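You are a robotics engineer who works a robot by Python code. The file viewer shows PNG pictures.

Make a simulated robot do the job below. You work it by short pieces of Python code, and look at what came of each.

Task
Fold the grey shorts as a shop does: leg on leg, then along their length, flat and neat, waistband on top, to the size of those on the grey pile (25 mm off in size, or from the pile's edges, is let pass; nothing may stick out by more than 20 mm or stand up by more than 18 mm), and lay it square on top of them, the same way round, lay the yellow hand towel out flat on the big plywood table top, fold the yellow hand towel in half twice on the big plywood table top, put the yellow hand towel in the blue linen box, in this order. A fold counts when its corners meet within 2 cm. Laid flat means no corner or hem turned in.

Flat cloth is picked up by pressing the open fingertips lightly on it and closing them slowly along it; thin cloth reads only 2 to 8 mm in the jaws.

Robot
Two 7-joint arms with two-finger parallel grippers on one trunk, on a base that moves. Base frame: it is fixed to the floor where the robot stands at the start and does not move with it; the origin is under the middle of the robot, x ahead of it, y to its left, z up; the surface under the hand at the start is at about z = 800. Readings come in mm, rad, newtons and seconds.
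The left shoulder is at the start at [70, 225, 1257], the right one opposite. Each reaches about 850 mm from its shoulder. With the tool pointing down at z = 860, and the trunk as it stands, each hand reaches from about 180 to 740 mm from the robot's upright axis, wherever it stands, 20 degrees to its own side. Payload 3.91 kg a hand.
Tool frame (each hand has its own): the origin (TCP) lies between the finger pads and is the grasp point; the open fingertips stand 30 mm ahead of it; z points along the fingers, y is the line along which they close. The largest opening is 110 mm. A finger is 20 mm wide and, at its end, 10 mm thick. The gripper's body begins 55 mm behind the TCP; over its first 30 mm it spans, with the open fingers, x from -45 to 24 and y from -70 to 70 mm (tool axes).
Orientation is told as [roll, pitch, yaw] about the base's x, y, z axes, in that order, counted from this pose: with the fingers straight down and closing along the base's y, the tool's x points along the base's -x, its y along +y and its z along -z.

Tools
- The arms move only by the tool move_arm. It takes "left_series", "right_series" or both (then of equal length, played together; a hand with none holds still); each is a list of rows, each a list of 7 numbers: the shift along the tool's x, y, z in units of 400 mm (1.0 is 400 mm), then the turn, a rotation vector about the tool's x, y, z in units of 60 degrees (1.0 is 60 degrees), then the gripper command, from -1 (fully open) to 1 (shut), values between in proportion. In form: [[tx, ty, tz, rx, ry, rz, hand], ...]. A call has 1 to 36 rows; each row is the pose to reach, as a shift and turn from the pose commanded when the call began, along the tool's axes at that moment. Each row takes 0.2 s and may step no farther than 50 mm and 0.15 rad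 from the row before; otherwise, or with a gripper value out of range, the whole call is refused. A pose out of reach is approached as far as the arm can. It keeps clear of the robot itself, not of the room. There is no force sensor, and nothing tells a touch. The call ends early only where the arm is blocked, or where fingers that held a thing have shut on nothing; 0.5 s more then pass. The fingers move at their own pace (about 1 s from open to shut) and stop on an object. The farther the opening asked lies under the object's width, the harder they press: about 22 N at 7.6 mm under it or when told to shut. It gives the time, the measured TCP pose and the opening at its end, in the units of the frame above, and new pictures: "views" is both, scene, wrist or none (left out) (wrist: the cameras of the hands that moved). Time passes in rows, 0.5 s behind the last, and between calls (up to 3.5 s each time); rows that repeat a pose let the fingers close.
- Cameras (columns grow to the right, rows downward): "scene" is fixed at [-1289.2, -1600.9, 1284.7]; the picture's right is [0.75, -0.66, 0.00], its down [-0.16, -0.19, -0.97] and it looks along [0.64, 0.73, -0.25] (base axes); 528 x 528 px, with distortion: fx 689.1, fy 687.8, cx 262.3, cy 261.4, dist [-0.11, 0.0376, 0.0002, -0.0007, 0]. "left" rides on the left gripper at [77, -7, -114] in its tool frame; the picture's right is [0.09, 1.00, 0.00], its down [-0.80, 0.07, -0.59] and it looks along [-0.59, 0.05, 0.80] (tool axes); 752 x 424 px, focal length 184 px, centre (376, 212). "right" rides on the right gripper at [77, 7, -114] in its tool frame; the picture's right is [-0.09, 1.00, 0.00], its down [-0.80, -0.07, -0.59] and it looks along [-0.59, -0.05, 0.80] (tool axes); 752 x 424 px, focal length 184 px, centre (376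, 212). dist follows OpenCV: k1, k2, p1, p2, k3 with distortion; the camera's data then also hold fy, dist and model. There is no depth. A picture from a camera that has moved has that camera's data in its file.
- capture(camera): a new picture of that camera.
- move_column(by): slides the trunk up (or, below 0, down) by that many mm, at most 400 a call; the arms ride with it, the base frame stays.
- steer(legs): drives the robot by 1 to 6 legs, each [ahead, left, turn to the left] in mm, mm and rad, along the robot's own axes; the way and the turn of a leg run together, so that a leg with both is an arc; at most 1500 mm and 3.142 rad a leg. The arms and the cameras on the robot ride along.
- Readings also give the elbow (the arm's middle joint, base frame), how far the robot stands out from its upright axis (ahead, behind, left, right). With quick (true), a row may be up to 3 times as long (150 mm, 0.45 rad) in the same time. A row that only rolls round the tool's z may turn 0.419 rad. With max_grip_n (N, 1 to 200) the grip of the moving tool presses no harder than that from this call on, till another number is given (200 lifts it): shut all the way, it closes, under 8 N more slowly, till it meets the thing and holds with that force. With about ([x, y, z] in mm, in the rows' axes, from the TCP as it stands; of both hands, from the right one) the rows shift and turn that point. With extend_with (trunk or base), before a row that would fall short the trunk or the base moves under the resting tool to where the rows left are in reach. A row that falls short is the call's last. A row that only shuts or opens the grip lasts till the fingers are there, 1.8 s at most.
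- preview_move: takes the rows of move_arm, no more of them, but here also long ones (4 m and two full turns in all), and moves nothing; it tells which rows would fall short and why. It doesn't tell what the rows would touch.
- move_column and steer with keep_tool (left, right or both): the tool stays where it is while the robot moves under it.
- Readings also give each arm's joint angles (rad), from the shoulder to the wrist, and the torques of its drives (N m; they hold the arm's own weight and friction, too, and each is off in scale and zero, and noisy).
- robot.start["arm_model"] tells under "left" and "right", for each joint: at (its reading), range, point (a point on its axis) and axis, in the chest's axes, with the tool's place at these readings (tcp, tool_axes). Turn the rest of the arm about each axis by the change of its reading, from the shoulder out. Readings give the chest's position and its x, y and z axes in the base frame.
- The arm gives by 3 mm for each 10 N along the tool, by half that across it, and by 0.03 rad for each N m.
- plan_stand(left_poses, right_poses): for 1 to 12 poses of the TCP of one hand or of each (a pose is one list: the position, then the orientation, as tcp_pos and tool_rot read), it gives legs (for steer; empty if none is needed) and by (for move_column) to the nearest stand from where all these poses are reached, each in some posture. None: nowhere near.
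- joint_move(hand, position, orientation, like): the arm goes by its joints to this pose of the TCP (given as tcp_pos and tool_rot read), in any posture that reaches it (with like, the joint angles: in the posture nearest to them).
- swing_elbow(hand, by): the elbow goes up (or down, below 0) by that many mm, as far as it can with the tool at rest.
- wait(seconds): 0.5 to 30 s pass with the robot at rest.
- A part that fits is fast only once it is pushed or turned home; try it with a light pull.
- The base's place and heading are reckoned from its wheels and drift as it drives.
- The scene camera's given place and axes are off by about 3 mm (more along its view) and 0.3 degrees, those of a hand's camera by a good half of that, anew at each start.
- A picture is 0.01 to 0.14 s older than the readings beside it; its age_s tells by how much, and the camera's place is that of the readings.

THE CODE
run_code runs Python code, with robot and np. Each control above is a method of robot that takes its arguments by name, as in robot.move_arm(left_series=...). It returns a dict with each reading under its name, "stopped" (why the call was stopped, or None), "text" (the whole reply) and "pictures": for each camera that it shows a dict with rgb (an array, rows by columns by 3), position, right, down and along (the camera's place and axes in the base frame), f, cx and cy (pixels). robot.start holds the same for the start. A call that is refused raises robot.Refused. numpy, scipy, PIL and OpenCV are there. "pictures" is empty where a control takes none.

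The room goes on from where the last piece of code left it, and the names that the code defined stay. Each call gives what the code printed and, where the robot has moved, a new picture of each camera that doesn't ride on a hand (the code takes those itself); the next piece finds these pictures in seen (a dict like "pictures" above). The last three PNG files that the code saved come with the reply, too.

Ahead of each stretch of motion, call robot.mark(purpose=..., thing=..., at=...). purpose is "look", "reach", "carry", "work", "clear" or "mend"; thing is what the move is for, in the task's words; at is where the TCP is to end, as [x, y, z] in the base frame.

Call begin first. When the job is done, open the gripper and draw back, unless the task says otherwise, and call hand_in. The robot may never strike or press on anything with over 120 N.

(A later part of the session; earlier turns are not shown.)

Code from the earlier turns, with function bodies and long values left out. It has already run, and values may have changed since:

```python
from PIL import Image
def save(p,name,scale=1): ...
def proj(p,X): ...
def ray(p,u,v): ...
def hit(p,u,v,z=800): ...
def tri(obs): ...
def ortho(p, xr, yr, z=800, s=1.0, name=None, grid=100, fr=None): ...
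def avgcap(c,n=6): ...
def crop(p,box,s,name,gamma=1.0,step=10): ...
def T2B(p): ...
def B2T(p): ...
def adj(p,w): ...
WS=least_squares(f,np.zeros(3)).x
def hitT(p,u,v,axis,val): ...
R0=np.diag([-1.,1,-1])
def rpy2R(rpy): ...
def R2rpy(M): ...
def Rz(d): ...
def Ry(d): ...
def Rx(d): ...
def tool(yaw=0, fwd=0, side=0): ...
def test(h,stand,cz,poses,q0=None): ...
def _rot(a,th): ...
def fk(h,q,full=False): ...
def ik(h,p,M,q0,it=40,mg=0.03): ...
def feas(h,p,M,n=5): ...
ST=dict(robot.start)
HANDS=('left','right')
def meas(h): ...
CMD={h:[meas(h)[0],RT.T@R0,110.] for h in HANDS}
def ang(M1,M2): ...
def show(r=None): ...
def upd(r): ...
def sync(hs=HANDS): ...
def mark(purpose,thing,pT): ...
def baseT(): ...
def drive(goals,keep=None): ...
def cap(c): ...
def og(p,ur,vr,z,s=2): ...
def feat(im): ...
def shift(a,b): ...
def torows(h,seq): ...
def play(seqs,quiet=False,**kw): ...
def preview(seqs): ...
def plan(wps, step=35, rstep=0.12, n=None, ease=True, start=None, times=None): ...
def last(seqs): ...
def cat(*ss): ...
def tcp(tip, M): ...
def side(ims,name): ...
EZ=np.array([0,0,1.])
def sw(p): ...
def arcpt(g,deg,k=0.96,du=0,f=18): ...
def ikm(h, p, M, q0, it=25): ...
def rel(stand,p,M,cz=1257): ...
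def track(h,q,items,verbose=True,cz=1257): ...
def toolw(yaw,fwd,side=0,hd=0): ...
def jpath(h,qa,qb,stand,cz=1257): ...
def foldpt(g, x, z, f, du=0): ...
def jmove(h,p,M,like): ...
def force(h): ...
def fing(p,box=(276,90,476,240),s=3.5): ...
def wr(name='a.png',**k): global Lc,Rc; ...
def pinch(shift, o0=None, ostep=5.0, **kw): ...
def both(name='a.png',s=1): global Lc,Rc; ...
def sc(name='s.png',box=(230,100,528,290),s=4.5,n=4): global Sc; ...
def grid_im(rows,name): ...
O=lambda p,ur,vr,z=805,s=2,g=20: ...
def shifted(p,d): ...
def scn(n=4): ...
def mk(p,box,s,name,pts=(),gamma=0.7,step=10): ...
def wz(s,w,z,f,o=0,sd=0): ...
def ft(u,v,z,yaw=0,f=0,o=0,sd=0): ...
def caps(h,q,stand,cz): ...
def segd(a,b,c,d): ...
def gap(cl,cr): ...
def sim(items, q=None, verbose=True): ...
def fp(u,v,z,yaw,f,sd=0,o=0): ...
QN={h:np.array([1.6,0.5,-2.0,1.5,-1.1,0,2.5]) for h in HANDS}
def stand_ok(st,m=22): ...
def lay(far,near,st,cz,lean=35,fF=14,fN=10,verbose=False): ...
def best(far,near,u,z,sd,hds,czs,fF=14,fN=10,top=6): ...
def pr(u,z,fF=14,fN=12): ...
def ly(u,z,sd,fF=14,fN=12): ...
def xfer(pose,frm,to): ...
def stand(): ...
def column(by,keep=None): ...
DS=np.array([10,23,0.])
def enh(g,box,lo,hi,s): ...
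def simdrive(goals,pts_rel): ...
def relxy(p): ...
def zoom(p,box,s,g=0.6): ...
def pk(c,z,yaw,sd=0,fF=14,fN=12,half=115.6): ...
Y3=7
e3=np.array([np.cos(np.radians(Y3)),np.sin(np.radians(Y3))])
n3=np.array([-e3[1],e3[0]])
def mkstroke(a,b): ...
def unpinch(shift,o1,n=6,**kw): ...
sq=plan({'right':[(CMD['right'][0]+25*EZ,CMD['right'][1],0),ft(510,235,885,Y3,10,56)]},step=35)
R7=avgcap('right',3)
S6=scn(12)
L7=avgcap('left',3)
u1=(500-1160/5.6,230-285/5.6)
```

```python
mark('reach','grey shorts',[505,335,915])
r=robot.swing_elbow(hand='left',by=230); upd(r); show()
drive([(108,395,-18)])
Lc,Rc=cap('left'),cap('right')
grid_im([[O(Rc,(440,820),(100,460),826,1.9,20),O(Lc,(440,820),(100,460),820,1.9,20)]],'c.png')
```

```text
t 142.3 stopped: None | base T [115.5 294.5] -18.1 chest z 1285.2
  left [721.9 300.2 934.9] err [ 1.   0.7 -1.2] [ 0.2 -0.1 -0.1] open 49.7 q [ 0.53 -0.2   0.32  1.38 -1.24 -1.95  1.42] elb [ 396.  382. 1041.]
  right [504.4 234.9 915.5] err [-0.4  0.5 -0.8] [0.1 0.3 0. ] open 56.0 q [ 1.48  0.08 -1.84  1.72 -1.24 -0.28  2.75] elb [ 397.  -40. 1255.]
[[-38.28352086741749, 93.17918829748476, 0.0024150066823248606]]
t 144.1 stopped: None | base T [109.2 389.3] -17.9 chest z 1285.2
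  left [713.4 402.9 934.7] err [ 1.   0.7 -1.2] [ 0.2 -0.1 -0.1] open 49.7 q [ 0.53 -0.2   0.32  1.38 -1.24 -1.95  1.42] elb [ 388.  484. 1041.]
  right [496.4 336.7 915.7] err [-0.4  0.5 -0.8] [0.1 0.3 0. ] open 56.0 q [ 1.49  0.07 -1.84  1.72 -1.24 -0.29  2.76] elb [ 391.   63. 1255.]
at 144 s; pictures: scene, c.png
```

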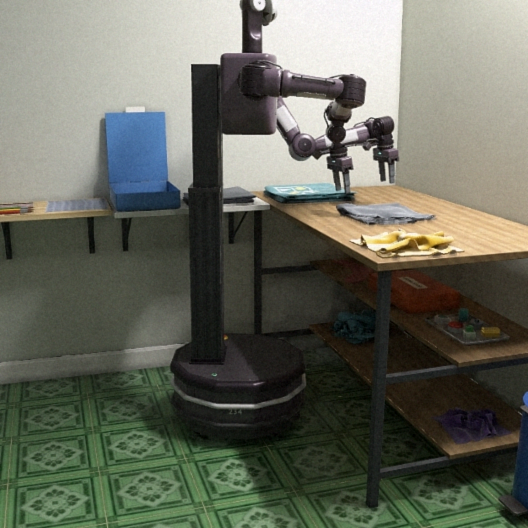

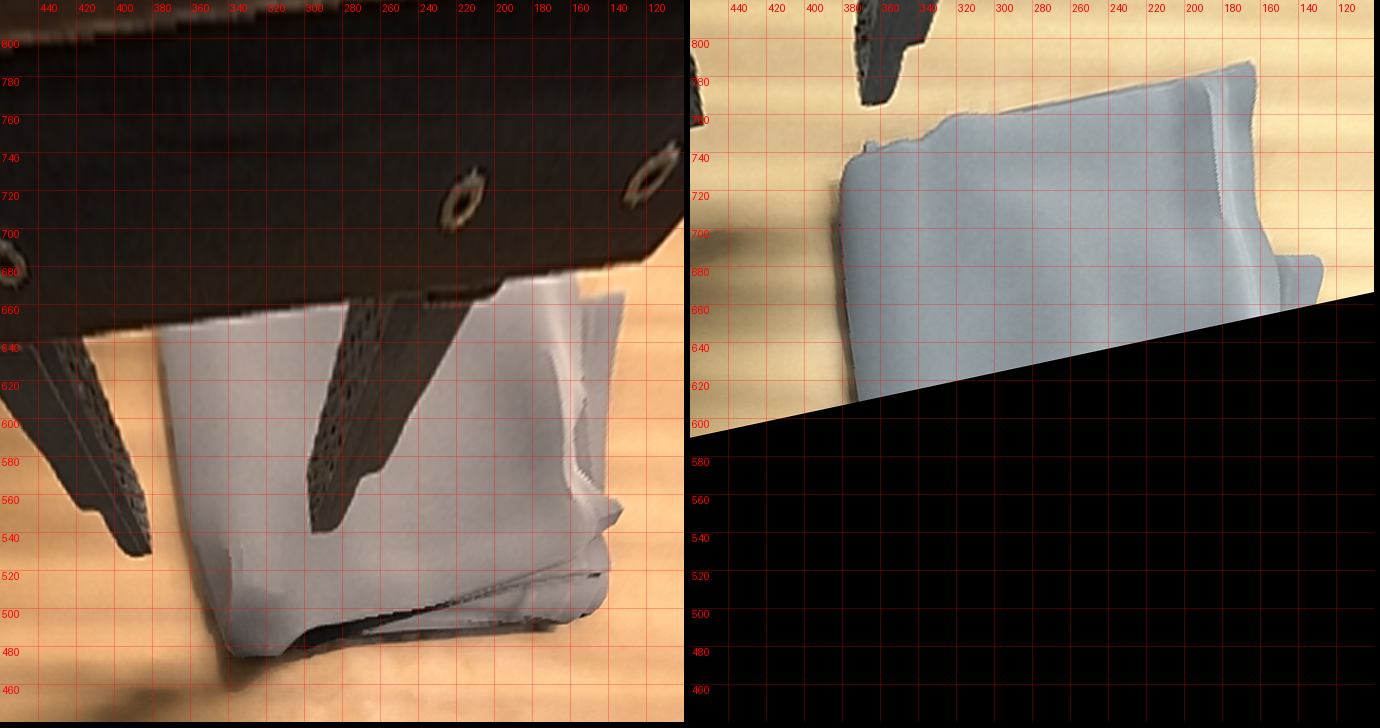

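```python
st=stand()
pl=fp(716,385,915,Y3,12,-14,46)
for like in ([1.3,0.4,-1.5,1.2,-1.2,-0.3,2.7],[0.9,0.6,-1.1,1.4,-0.9,-0.8,2.0]):
    qb,e,mg=ik('left',*rel(st,pl[0],pl[1],1285),like)+(0,); print(qb.round(2),e)
    qa=np.array(ST['left_joint angles']); cr=caps('right',ST['right_joint angles'],st,1285)
    for s in np.linspace(0,1,7):
        q=qa*(1-s)+qb*s; t,M=fk('left',q); print('  ',(Rz(st[2])@t+[st[0],st[1],1285]).round(0),M[:,2].round(2),round(gap(caps('left',q,st,1285),cr)))
```

```text
[ 1.28  0.76 -1.45  1.51 -1.17 -0.28  2.68] 0.006195762481067466
   [706. 402. 940.] [ 0.13  0.06 -0.99] 29
   [ 759.  347. 1022.] [ 0.44  0.06 -0.9 ] 59
   [ 772.  296. 1073.] [ 0.61 -0.01 -0.79] 84
   [ 764.  264. 1081.] [ 0.66 -0.1  -0.74] 92
   [ 749.  268. 1050.] [ 0.61 -0.15 -0.78] 88
   [733. 313. 998.] [ 0.48 -0.15 -0.87] 81
   [711. 394. 943.] [ 0.28 -0.13 -0.95] 73
[ 0.87  0.62 -0.79  1.44 -1.44 -0.63  2.48] 0.043441346029465894
   [706. 402. 940.] [ 0.13  0.06 -0.99] 29
   [745. 380. 980.] [ 0.34  0.06 -0.94] 54
   [ 763.  357. 1006.] [ 0.47  0.03 -0.88] 82
   [ 765.  342. 1014.] [ 0.52 -0.03 -0.85] 109
   [ 755.  340. 1003.] [ 0.5  -0.09 -0.86] 100
   [736. 356. 977.] [ 0.42 -0.12 -0.9 ] 86
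   [711. 394. 943.] [ 0.28 -0.13 -0.95] 73
at 144 s; pictures: none, as the robot has not moved
```

```python
mark('reach','grey shorts',pl[0])
jmove('left',pl[0],pl[1],[1.28,0.76,-1.45,1.51,-1.17,-0.28,2.68])
def scoop(q,zin,o,yaw,f,sd,cmd=None,sgn=1):
    # q: place of the inner finger's pad (tip, middle of its width); zin: height of its lowest corner; sgn=+1: the outer finger is on the tool's +y side
    M=Rz(yaw)@Rx(sd)@Ry(-f)@R0
    tip=np.array([q[0],q[1],zin+10*abs(M[2,0])])+sgn*M[:,1]*o/2
    return (tip-30*M[:,2],M,o if cmd is None else cmd)
qLf=np.array([720,344.]); qRf=np.array([506,318.]); SD=-14
def low(pose,sgn=1):
    p,M,o=pose; c=p+30*M[:,2]+sgn*M[:,1]*(o/2+10); return round(c[2]-10*abs(M[2,0]),1)
print(low(scoop(qLf,815,46,Y3,10,SD)),low(scoop(qRf,816,48,Y3,10,SD)))
sq=plan({'left':[scoop(qLf,845,46,Y3,10,SD),scoop(qLf,815,46,Y3,10,SD)],'right':[scoop(qRf,858,48,Y3,10,SD),scoop(qRf,816.5,48,Y3,10,SD)]},times=[3,4],n=8)
mark('reach','grey shorts',sq['right'][-1][0])
preview(sq); play(sq); wr('a.png',box=(256,60,496,240),s=3)
```

```text
t 148.1 stopped: None | base T [109.2 389.1] -17.9 chest z 1284.6
  left [708.9 391.6 942.9] err [-0.   0.3 -0.6] [-0.   0.1 -0.1] open 49.7 q [ 1.24  0.77 -1.39  1.56 -1.2  -0.33  2.7 ] elb [ 512.  703. 1214.]
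  right [496.4 336.4 915.6] err [-0.4  0.2 -0.9] [0.1 0.3 0. ] open 56.0 q [ 1.49  0.07 -1.84  1.72 -1.25 -0.29  2.76] elb [ 390.   61. 1255.]
801.5 802.0
preview: every row is in reach
t 150.1 stopped: None | base T [109.2 389.1] -17.9 chest z 1285.1
  left [710.8 372.3 839.8] err [-0.4 -0.3  0. ] [ 0.1 -0.1 -0.1] open 45.7 q [ 1.11  0.63 -1.48  1.31 -0.97 -0.33  2.54] elb [ 512.  667. 1174.]
  right [496.1 348.4 840.4] err [-1.   0.9 -0.6] [-0.1  0.5  0.1] open 47.0 q [ 1.36 -0.22 -2.02  1.4  -1.31 -0.38  2.79] elb [ 399.  150. 1218.]
at 150 s; pictures: scene, a.png
```

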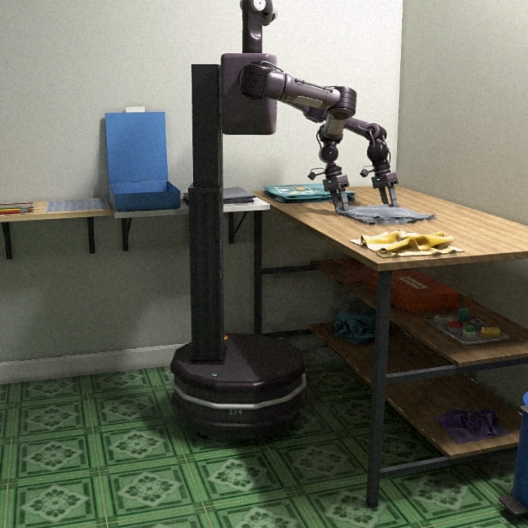

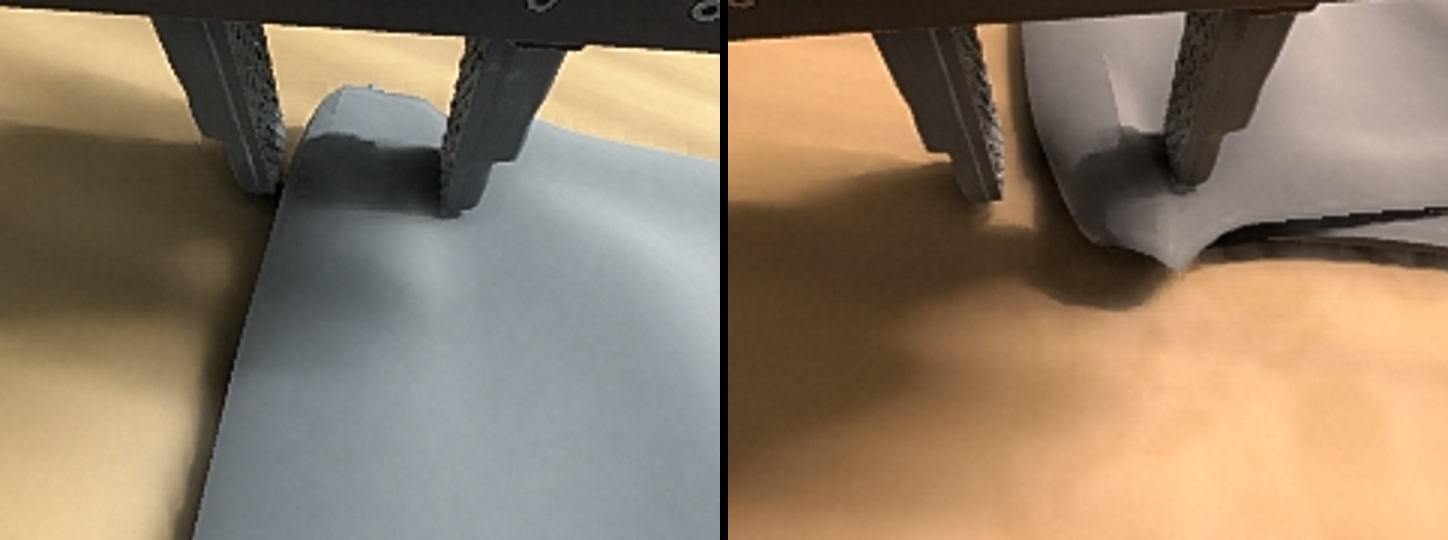

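```python
def scoopclose(spec,o0,zmin,f,sd,ztab=801.6,n=7):
    sq={}
    for h,(q,yaw,sgn) in spec.items():
        os_=list(np.linspace(o0[h],14,n+1)[1:])+[0,0,0]; lag=[o0[h]]+os_[:-1]; rows=[]
        for a,b in zip(os_,lag):
            oe=max(0.5*(a+b),11); z=max(zmin,ztab+(max(b,11)+10)*np.sin(np.radians(abs(sd))))
            rows.append(scoop(q,z,oe,yaw,f,sd,a,sgn))
        sq[h]=rows
    return sq
mark('work','grey shorts',scoop(qRf,811,11,Y3,10,SD)[0])
play(scoopclose({'left':(qLf,Y3,1),'right':(qRf,Y3,1)},{'left':46,'right':47},811,10,SD))
wr('a.png',box=(256,60,496,240),s=3); Sx=scn(); mk(Sx,(300,170,470,250),8,'s.png',[],0.6)
```

```text
t 152.4 stopped: None | base T [109.1 389.2] -17.9 chest z 1285.1
  left [712.6 355.9 842.3] err [-0.7  0.2  2.3] [-0.1  0.1 -0. ] open 9.8 q [ 1.12  0.58 -1.47  1.26 -0.98 -0.33  2.55] elb [ 515.  652. 1172.]
  right [498.3 331.9 842. ] err [-1.   2.1  2. ] [ 0.3 -0.2 -0.2] open 8.5 q [ 1.39 -0.17 -2.04  1.45 -1.28 -0.38  2.79] elb [ 400.  134. 1224.]
at 152 s; pictures: scene, a.png, s.png
```

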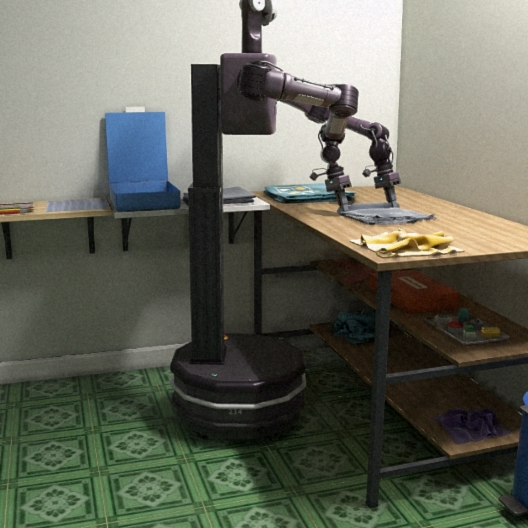

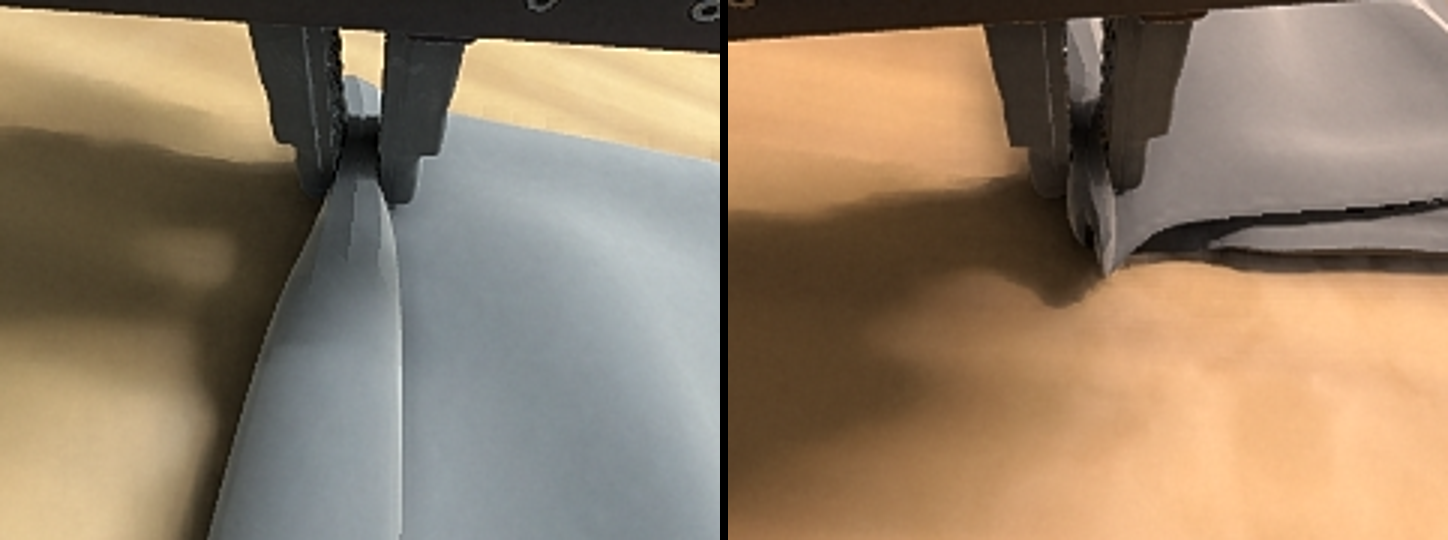

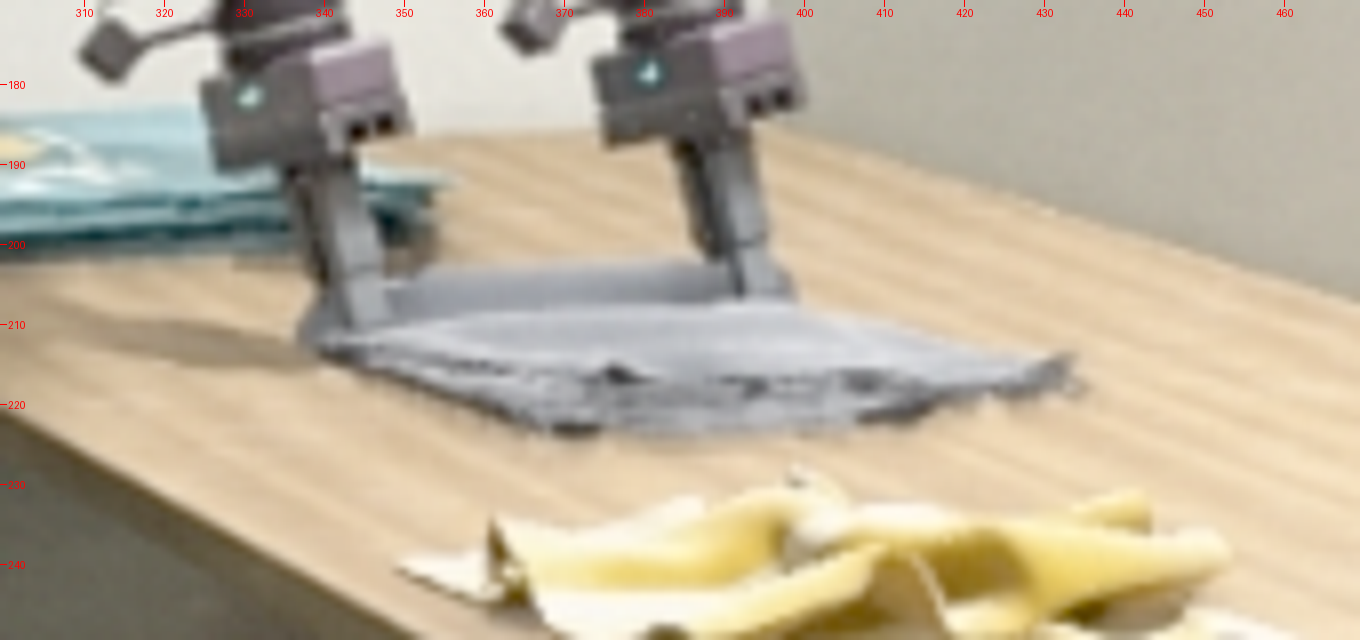

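```python
tl=[meas(h)[0]+30*meas(h)[1][:,2] for h in HANDS]; print(tl, np.linalg.norm(tl[0]-tl[1]))
c1=((tl[0]+tl[1])/2)[:2]; HALF=np.linalg.norm((tl[0]-tl[1])[:2])/2; Y4=np.degrees(np.arctan2(*(tl[0]-tl[1])[1::-1])); print(Y4,HALF)
def pk(c,z,yaw,sd=0,fF=10,fN=10):
    d=np.array([np.cos(np.radians(yaw)),np.sin(np.radians(yaw))])*HALF
    return {'left':fp(*(c+d),z,yaw,fF,sd),'right':fp(*(c-d),z,yaw,fN,sd)}
ws=[pk(c1+2*n3,850,Y4,-13),pk(c1+25*e3+5*n3,930,Y4,-6),pk(c1+50*e3+10*n3,1005,Y4+2,0)]
sq=plan({h:[x[h] for x in ws] for h in HANDS},step=24); preview(sq)
mark('carry','grey shorts',sq['right'][-1][0]+130*EZ)
play(sq); column(130)
both('b.png'); Sx=scn(8); mk(Sx,(330,100,470,235),9,'s.png',[],0.5)
```

```text
[array([718.58710824, 349.39364817, 813.64186223]), array([504.43318089, 325.57303441, 813.3160449 ])] 215.47489968952786
6.346992412886147 107.73732667845302
preview: every row is in reach
t 155.7 stopped: None | base T [109.2 389.1] -17.9 chest z 1284.4
  left [ 761.3  368.3 1034.2] err [-0.1 -0.  -0.3] [0.1 0.1 0. ] open 8.5 q [ 1.69  0.41 -1.74  1.13 -1.44 -0.02  2.75] elb [ 544.  595. 1314.]
  right [ 547.4  336.8 1033.5] err [-0.7 -0.3 -1. ] [ 0.1  0.2 -0.1] open 7.4 q [ 1.83  0.04 -1.8   1.67 -1.26  0.08  2.75] elb [ 386.   74. 1358.]
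t 158.0 stopped: None | base T [109.2 389.1] -17.9 chest z 1415.3
  left [ 762.   368.1 1163. ] err [-0.1 -0.  -0.3] [ 0.1  0.1 -0.1] open 8.5 q [ 1.69  0.41 -1.74  1.13 -1.43 -0.02  2.75] elb [ 544.  595. 1445.]
  right [ 548.5  336.7 1162.1] err [-0.7 -0.3 -1. ] [0.1 0.3 0. ] open 7.4 q [ 1.83  0.04 -1.81  1.67 -1.25  0.08  2.75] elb [ 386.   74. 1488.]
at 160 s; pictures: scene, b.png, s.png
```

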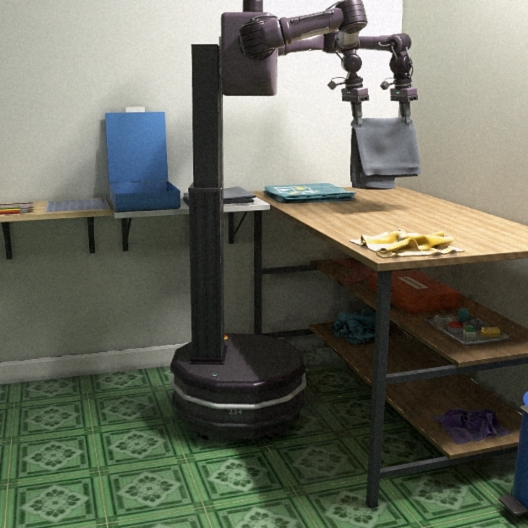

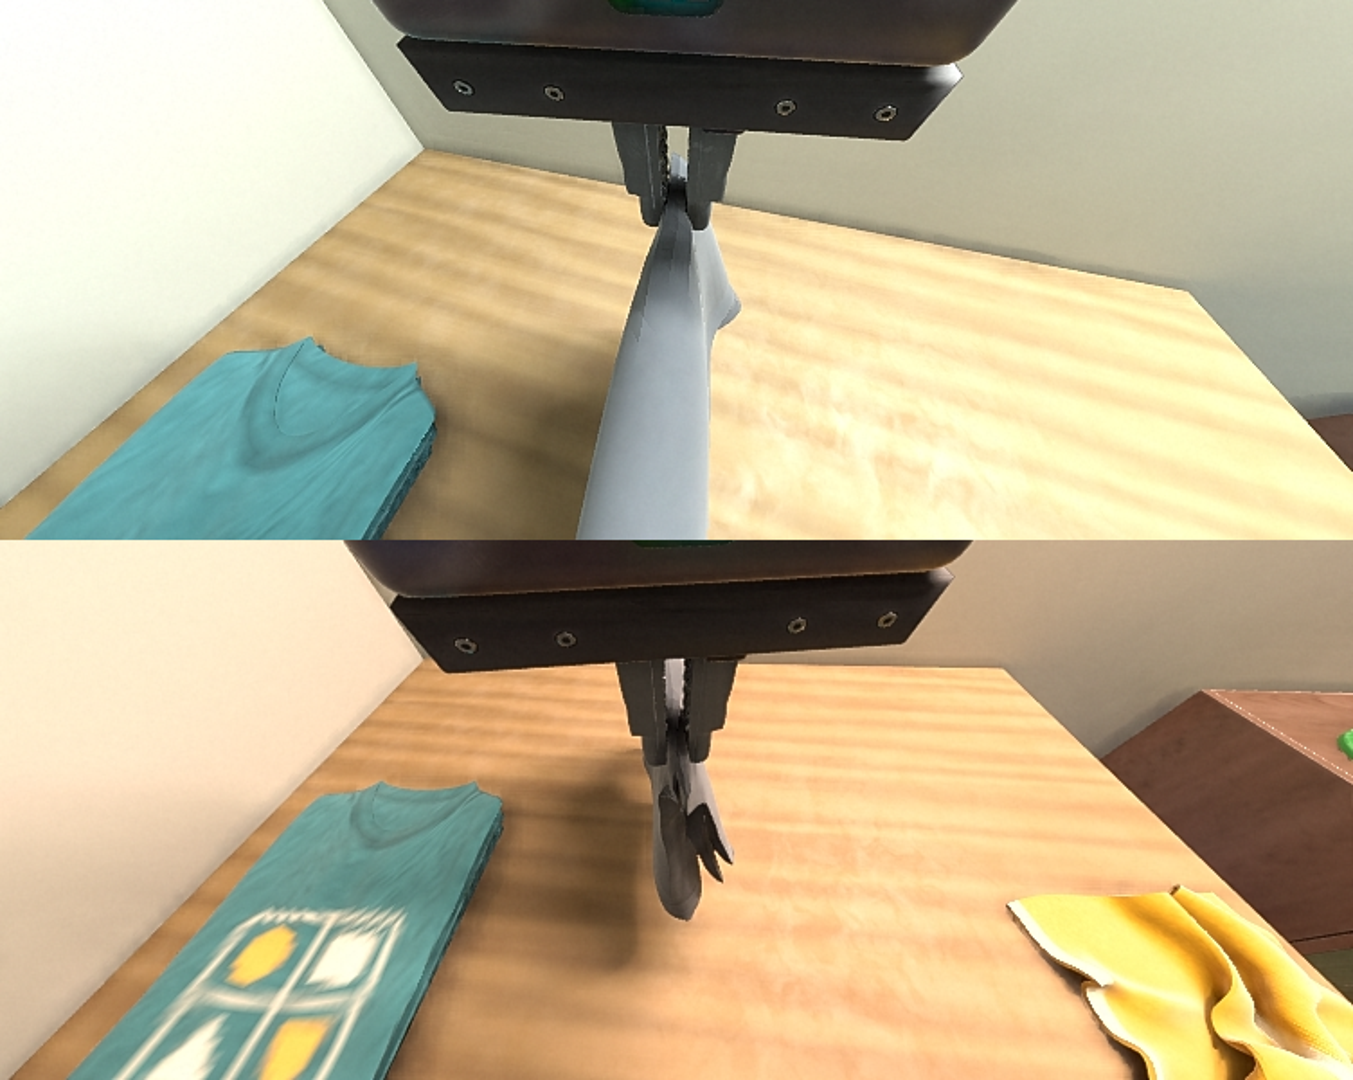

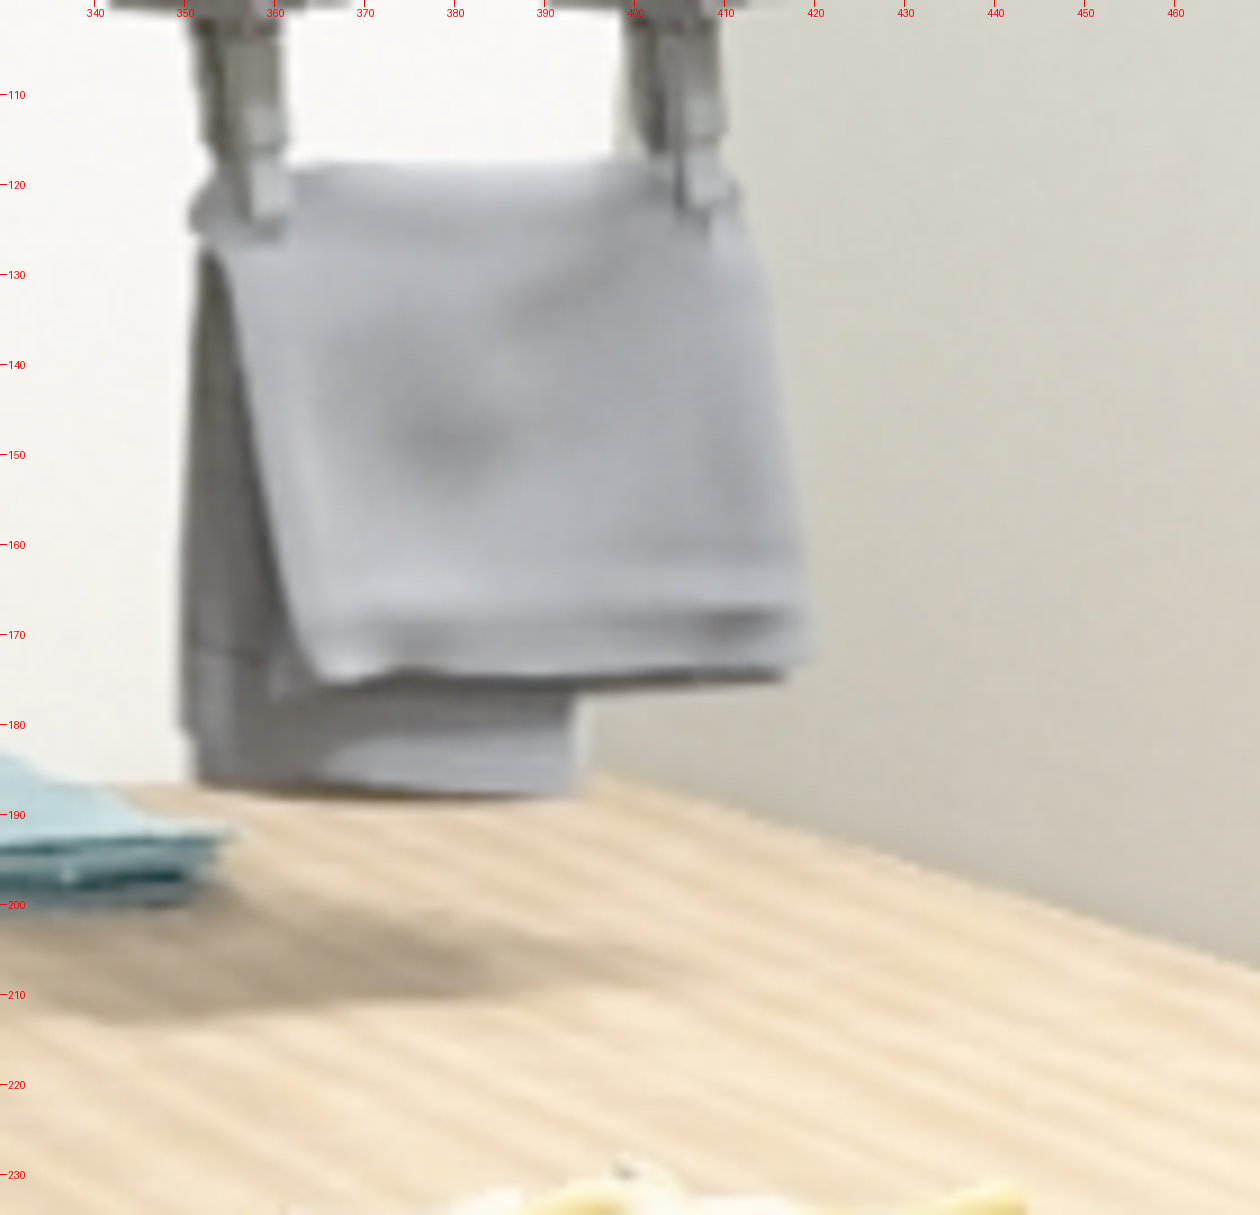

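```python
show()
```

```text
t 158.0 stopped: None | base T [109.2 389.1] -17.9 chest z 1415.3
  left [ 762.   368.1 1163. ] err [-0.1 -0.  -0.3] [ 0.1  0.1 -0.1] open 8.5 q [ 1.69  0.41 -1.74  1.13 -1.43 -0.02  2.75] elb [ 544.  595. 1445.]
  right [ 548.5  336.7 1162.1] err [-0.7 -0.3 -1. ] [0.1 0.3 0. ] open 7.4 q [ 1.83  0.04 -1.81  1.67 -1.25  0.08  2.75] elb [ 386.   74. 1488.]
at 160 s; pictures: none, as the robot has not moved
```

```python
print(DS,WS,QN)
both('a.png'); S=scn(4); Image.fromarray(S['rgb'].astype(np.uint8)).resize((1056,1056),Image.BICUBIC).save('b.png')
```

```text
[10. 23.  0.] [-0.00307114  0.0067748   0.00519429] {'left': array([ 1.6,  0.5, -2. ,  1.5, -1.1,  0. ,  2.5]), 'right': array([ 1.6,  0.5, -2. ,  1.5, -1.1,  0. ,  2.5])}
at 160 s; pictures: a.png, b.png
```

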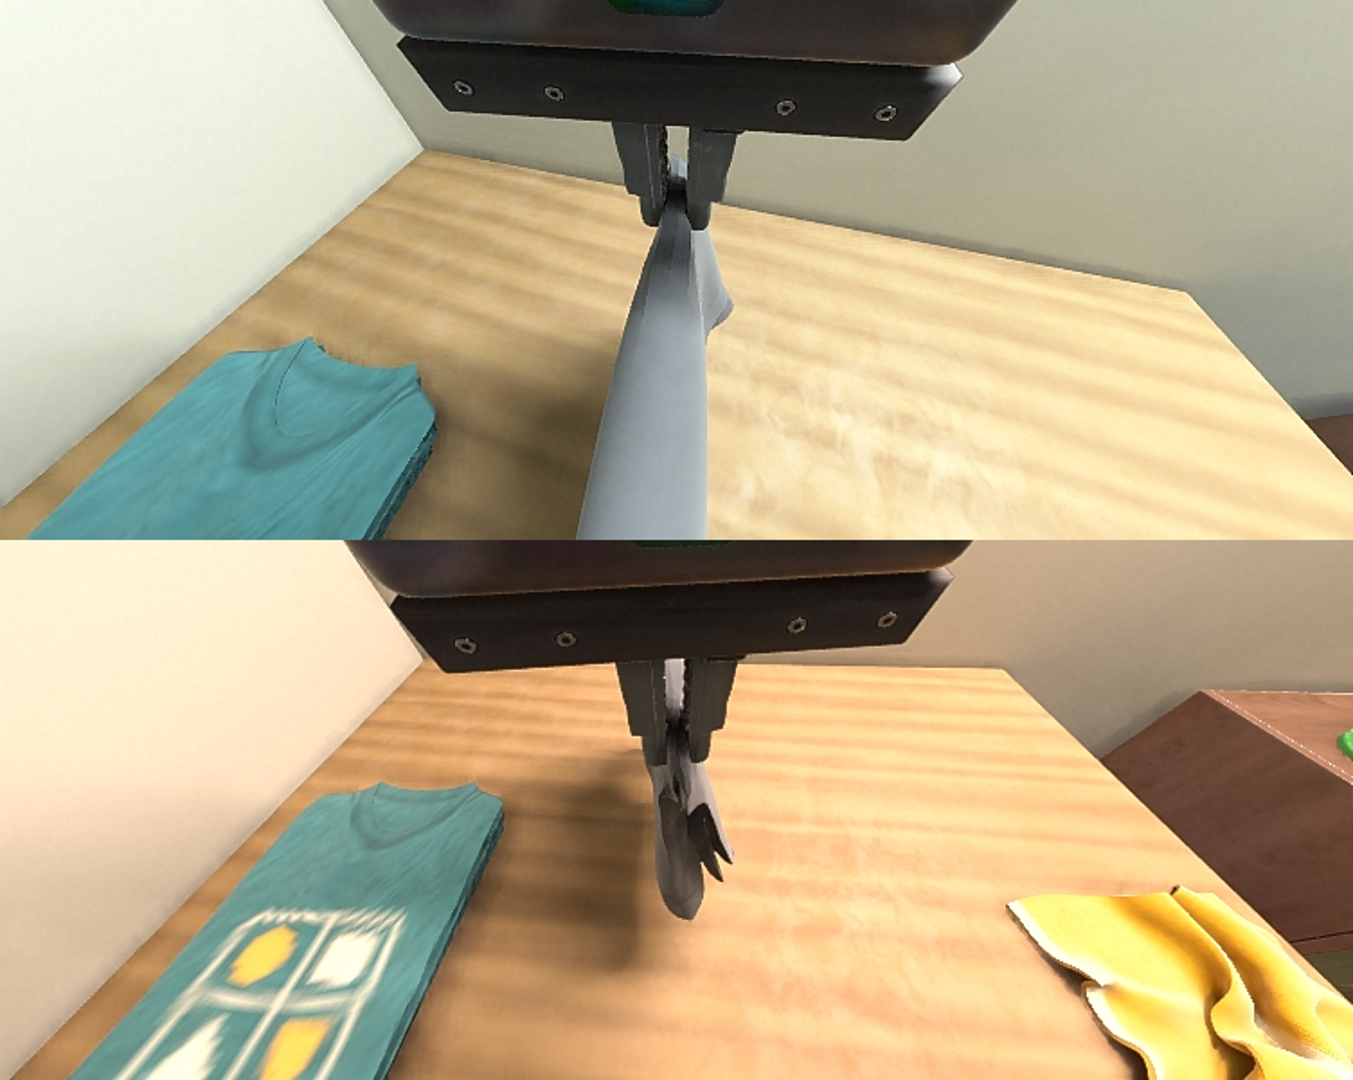

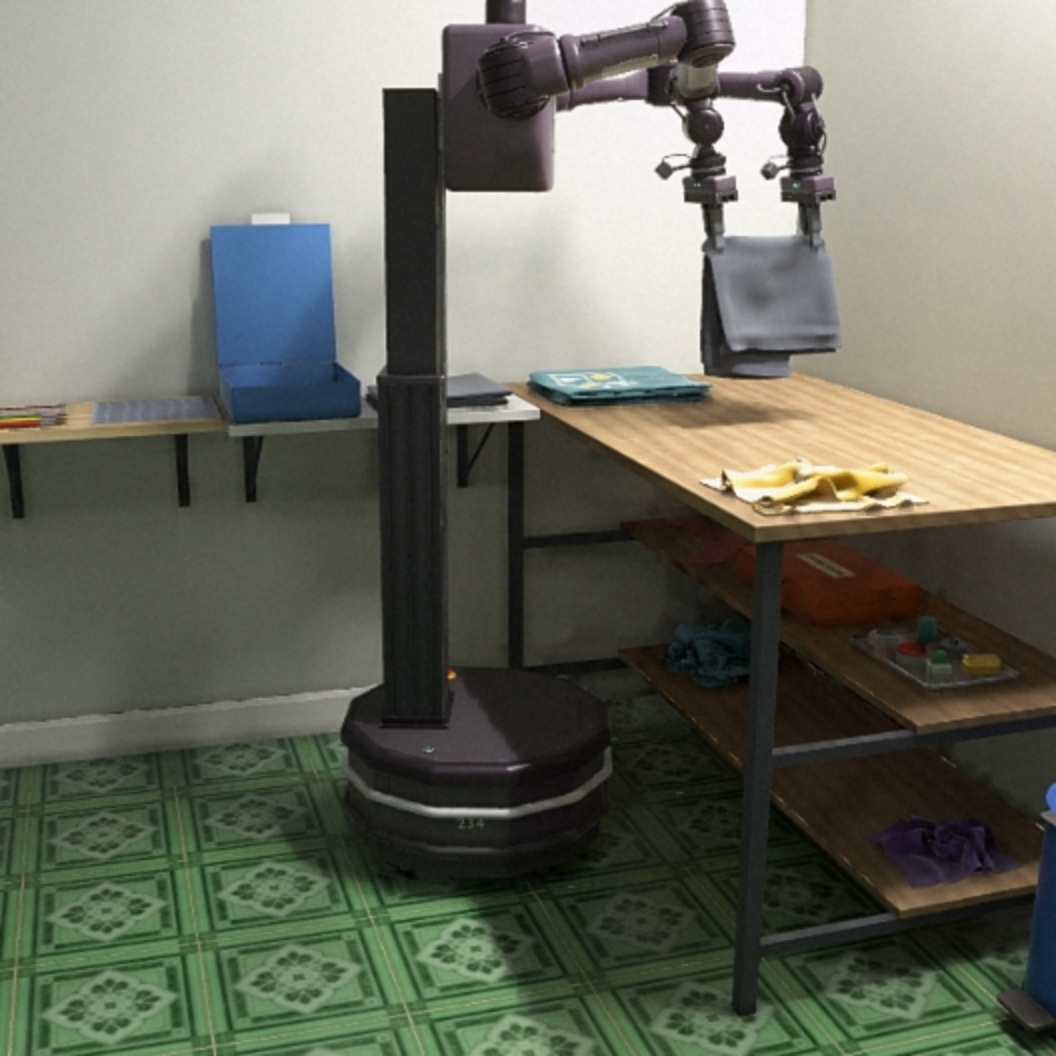

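```python
Lc,Rc=avgcap('left',3),avgcap('right',3)
tipR=CMD['right'][0]+30*CMD['right'][1][:,2]; tipL=CMD['left'][0]+30*CMD['left'][1][:,2]
d=(tipL-tipR); d[2]=0; d/=np.linalg.norm(d); n=np.array([-d[1],d[0],0])
ptsR=[tipR-28*d+n*k-EZ*h for h in (0,50,100,150,195,245) for k in (-50,-25,0,25)]
ptsL=[tipL+60*d+n*k-EZ*h for h in (100,150,195) for k in (-75,-50,-25,0,25)]
a=mk(Rc,(320,60,430,200),7,'a.png',ptsR); b=mk(Lc,(320,110,430,250),7,'b.png',ptsL)
side([a.rotate(180),b.rotate(180)],'a.png')
mk(S,(335,100,435,200),10,'b.png',[tipR,tipL,tipR-28*d-EZ*245,tipR-28*d-EZ*195,tipR-28*d-EZ*195-40*n,tipL+60*d-EZ*195,tipL+60*d-EZ*195-40*n])
for h in HANDS: print([j['range'] for j in robot.start['arm_model'][h]['joints']] if 'joints' in robot.start['arm_model'][h] else robot.start['arm_model'][h])
```

```text
{'at': [-0.48677, 2.41711, 0.67457, 1.95843, -1.24704, 0.65677, 2.55726], 'range': [[-1.15192, 2.96706], [-0.40143, 2.56563], [-2.56563, 2.56563], [0.03491, 2.51327], [-1.46608, 1.46608], [-2.00713, 2.00713], [-3.00197, 3.00197]], 'point': [[65.4, 154.8, 0.5], [65.4, 224.8, 0.5], [96.7, 284.4, 60.2], [187.4, 414.2, 199.5], [396.3, 228.2, 141.3], [434.9, 253.4, 82.2], [435.3, 253.5, 27.2]], 'axis': [[0.0, -1.0, -0.0002], [0.8855, 0.0001, -0.4646], [-0.3479, -0.6627, -0.6632], [0.3126, 0.5849, -0.7484], [-0.6562, -0.4367, -0.6154], [-0.5517, 0.8341, -0.0037], [-0.0072, -0.0004, 1.0]], 'slides': [False, False, False, False, False, False, False], 'tcp': [436.2, 253.5, -107.8], 'tool_axes': [[-1.0, 0.0, -0.0072], [0.0, 1.0, 0.0004], [0.0072, 0.0004, -1.0]]}
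{'at': [2.1012, 0.80844, -1.96699, 2.12337, -1.38248, 0.30177, 2.84122], 'range': [[-1.15192, 2.96706], [-0.40143, 2.56563], [-2.56563, 2.56563], [0.03491, 2.51327], [-1.46608, 1.46608], [-2.00713, 2.00713], [-3.00197, 3.00197]], 'point': [[65.4, -155.2, 0.4], [65.4, -225.2, 0.4], [118.9, -290.3, 32.0], [259.1, -429.5, 106.0], [375.4, -172.3, 61.3], [397.1, -179.0, -10.1], [397.4, -179.1, -65.1]], 'axis': [[0.0, -1.0, -0.0002], [0.5091, 0.0002, -0.8607], [0.5945, -0.7232, 0.3515], [-0.2295, 0.2663, 0.9362], [0.9105, -0.2811, 0.3032], [0.2948, 0.9555, 0.0005], [0.0062, -0.0014, -1.0]], 'slides': [False, False, False, False, False, False, False], 'tcp': [398.3, -179.2, -200.1], 'tool_axes': [[-1.0, -0.0011, -0.0062], [-0.0011, 1.0, -0.0014], [0.0062, -0.0014, -1.0]]}
at 160 s; pictures: a.png, b.png
```

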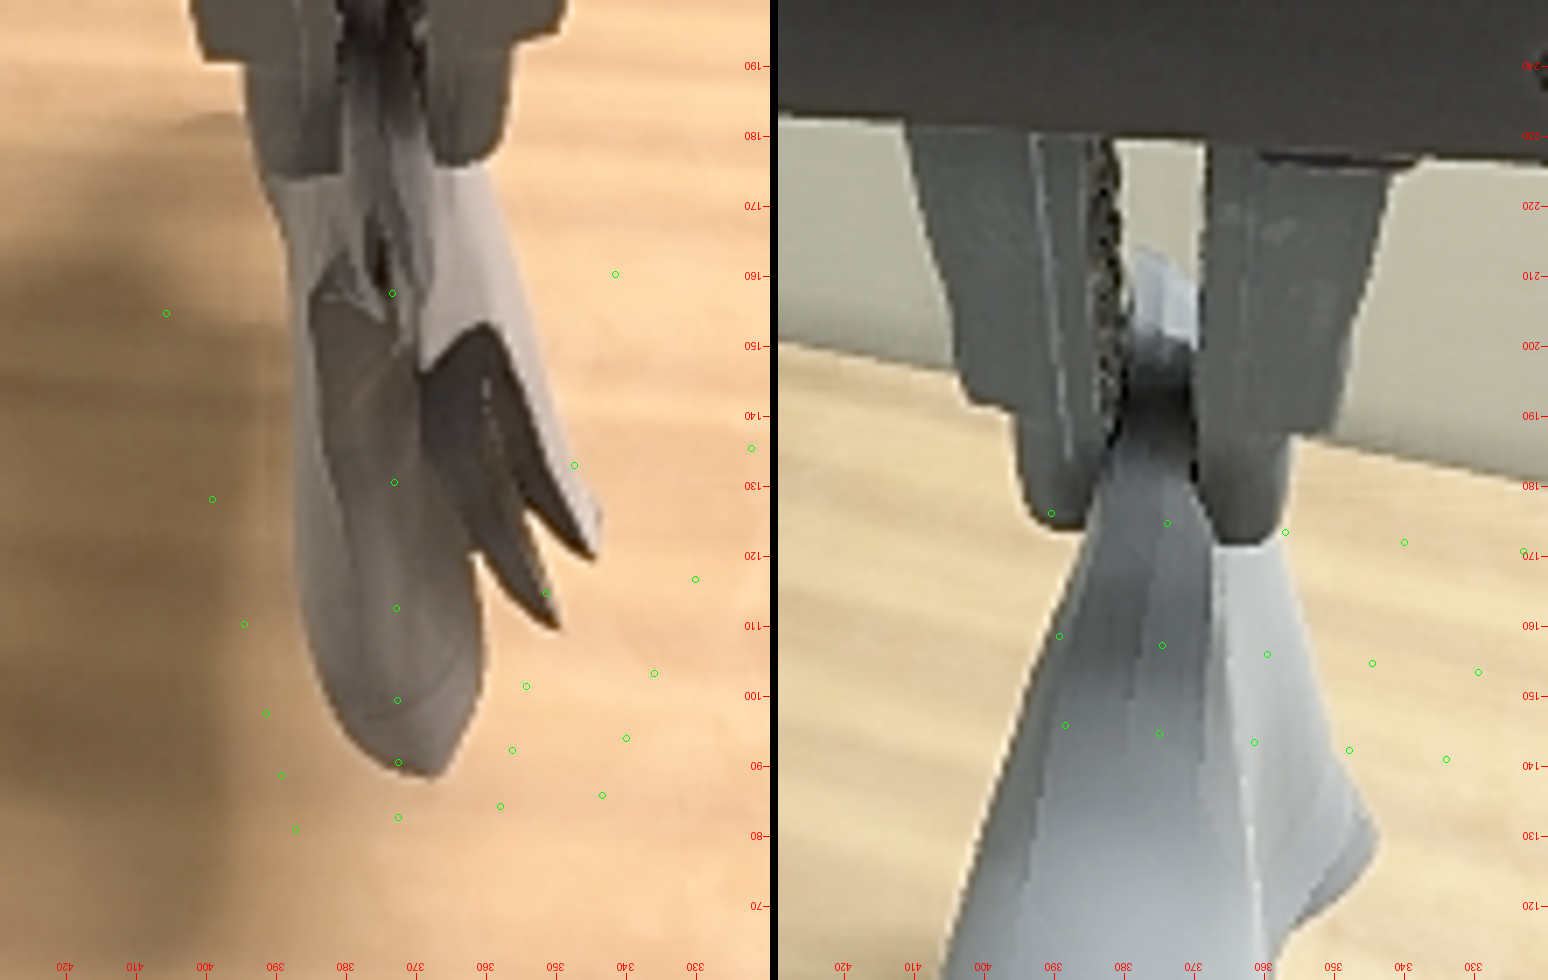

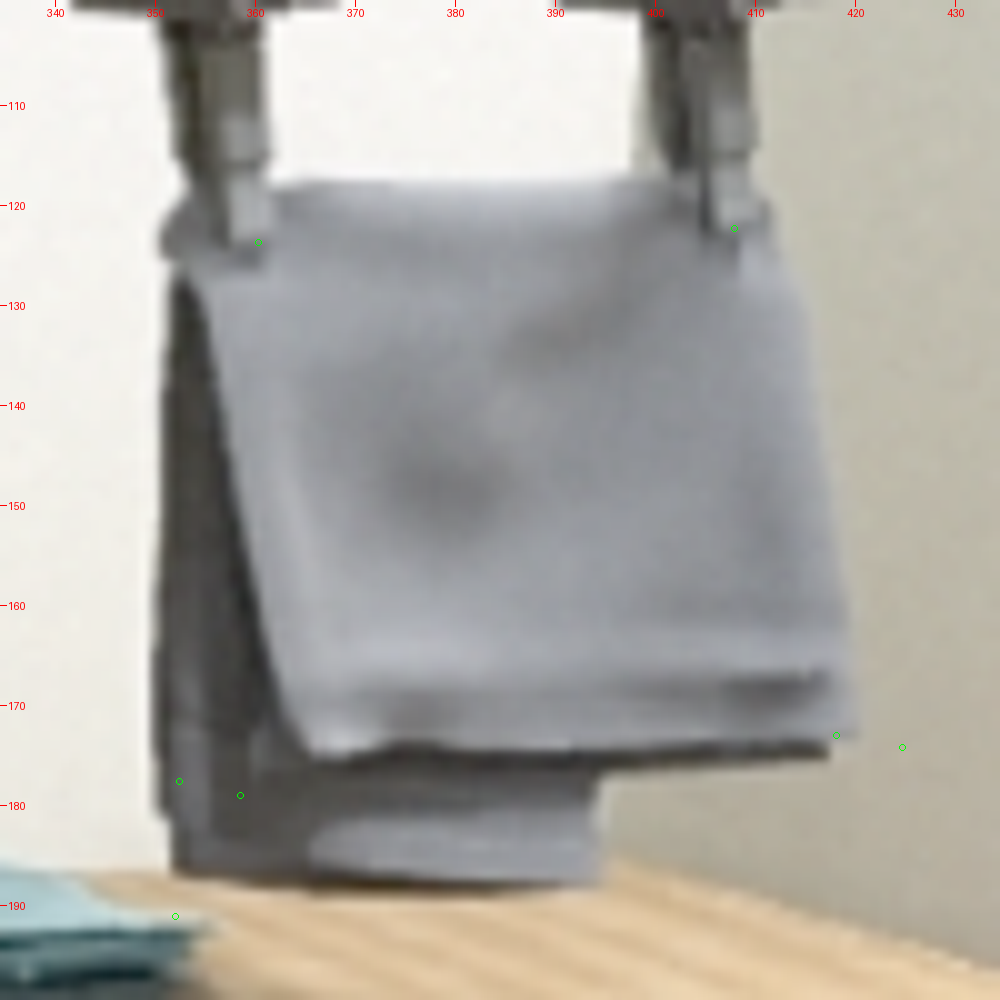

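```python
def loc(X): X=B2T(X); r=X-tipR; return np.array([r@d,r@n,r[2]]).round(0)
for nm,obs in [('hem in outer leg',[(Rc,344.5,119.5),(S,365.5,174.5)]),('hem in inner leg',[(Rc,349.5,109.5),(S,360,177)]),('hem far',[(Lc,343.5,129),(S,420,173)]),('waist near',[(Rc,367,88.5),(S,352,187)])]:
    X,e=tri(obs); print(nm,loc(X),e)
print(HALF, relxy(tipL),relxy(tipR))
print(ST['chest position'], ST.get('how far the robot stands out',None)); print([k for k in ST])
```

```text
hem in outer leg [   1.  -46. -178.] [array([ 0.7, -1.9]), array([ 0.7, -0.3])]
hem in inner leg [ -13.  -36. -187.] [array([ 1.3, -3.7]), array([ 1.5, -0.5])]
hem far [ 245.  -53. -185.] [array([ 1.1, -1.8]), array([ 0.8, -0.4])]
waist near [ -28.   -7. -228.] [array([ 1.2, -3. ]), array([ 1.2, -0.3])]
107.73732667845302 [632.52938601 182.49167934] [439.49365674  87.6237696 ]
[260.2, 314.1, 1415.3] None
['stopped', 'text', 'clock', 'left_tcp_pos', 'left_tool_rot', 'left_opening', 'left_joint angles', 'left_joint torques', 'left_elbow', 'right_tcp_pos', 'right_tool_rot', 'right_opening', 'right_joint angles', 'right_joint torques', 'right_elbow', 'trunk travel left (down, up)', 'robot x, y, heading', 'stands out', 'chest position', 'chest axes', 'pictures', 'arm_model', "left joints allow a turn about the tool's z of", "right joints allow a turn about the tool's z of", 'cut short', 'left hand out of reach, approached as far as the arm can']
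at 160 s; pictures: none, as the robot has not moved
```

```python
import time
ZP=828
def laypath(sd0,sd1,vc=790,u0=-10,u1=245,f=12,K=6):
    out=[]
    for t in np.linspace(0,1,K):
        out.append(pk(np.array([u0+(u1-u0)*t,vc]),ZP+250-(240)*t,90,sd0+(sd1-sd0)*t,f,f))
    return out
q0={h:np.array(ST[h+'_joint angles']) for h in HANDS}
t0=time.time(); res=[]
P=laypath(25,35)
for su in (0,60,120,180):
  for sv in (250,300,340):
    for hd in (55,65,75):
      if not stand_ok((su,sv,hd)): continue
      for cz in (1320,1370,1415):
        m,g,w,_=sim([((su,sv,hd),cz,p) for p in [P[0]]+P],q0,False); res.append((m,g,w,su,sv,hd,cz))
res.sort(reverse=True); print(time.time()-t0); print(*res[:20],sep='\n')
```

```text
7.996976137161255
(np.float64(-0.09), 57, 44, 180, 340, 65, 1320)
(np.float64(-0.13), 47, 50, 180, 340, 75, 1320)
(np.float64(-0.21), 45, 49, 180, 340, 65, 1370)
(np.float64(-0.23), 44, 43, 120, 300, 55, 1320)
(np.float64(-0.23), 43, 50, 180, 300, 65, 1320)
(np.float64(-0.27), 44, 31, 120, 340, 55, 1370)
(np.float64(-0.32), 56, 27, 120, 340, 55, 1320)
(np.float64(-0.39), 39, 26, 60, 340, 55, 1320)
(np.float64(-0.42), 58, 41, 120, 340, 65, 1320)
(np.float64(-0.44), 31, 50, 180, 300, 65, 1370)
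(np.float64(-0.45), 34, 50, 180, 340, 65, 1415)
(np.float64(-0.46), 30, 50, 120, 300, 55, 1370)
(np.float64(-0.48), 33, 38, 120, 340, 55, 1415)
(np.float64(-0.48), 31, 50, 60, 340, 75, 1320)
(np.float64(-0.51), 58, 44, 120, 340, 75, 1370)
(np.float64(-0.51), 58, 24, 180, 300, 55, 1320)
(np.float64(-0.54), 22, 50, 120, 250, 55, 1320)
(np.float64(-0.54), 21, 50, 180, 250, 65, 1320)
(np.float64(-0.57), 26, 50, 120, 300, 65, 1320)
(np.float64(-0.58), 22, 50, 120, 300, 55, 1415)
at 160 s; pictures: none, as the robot has not moved
```

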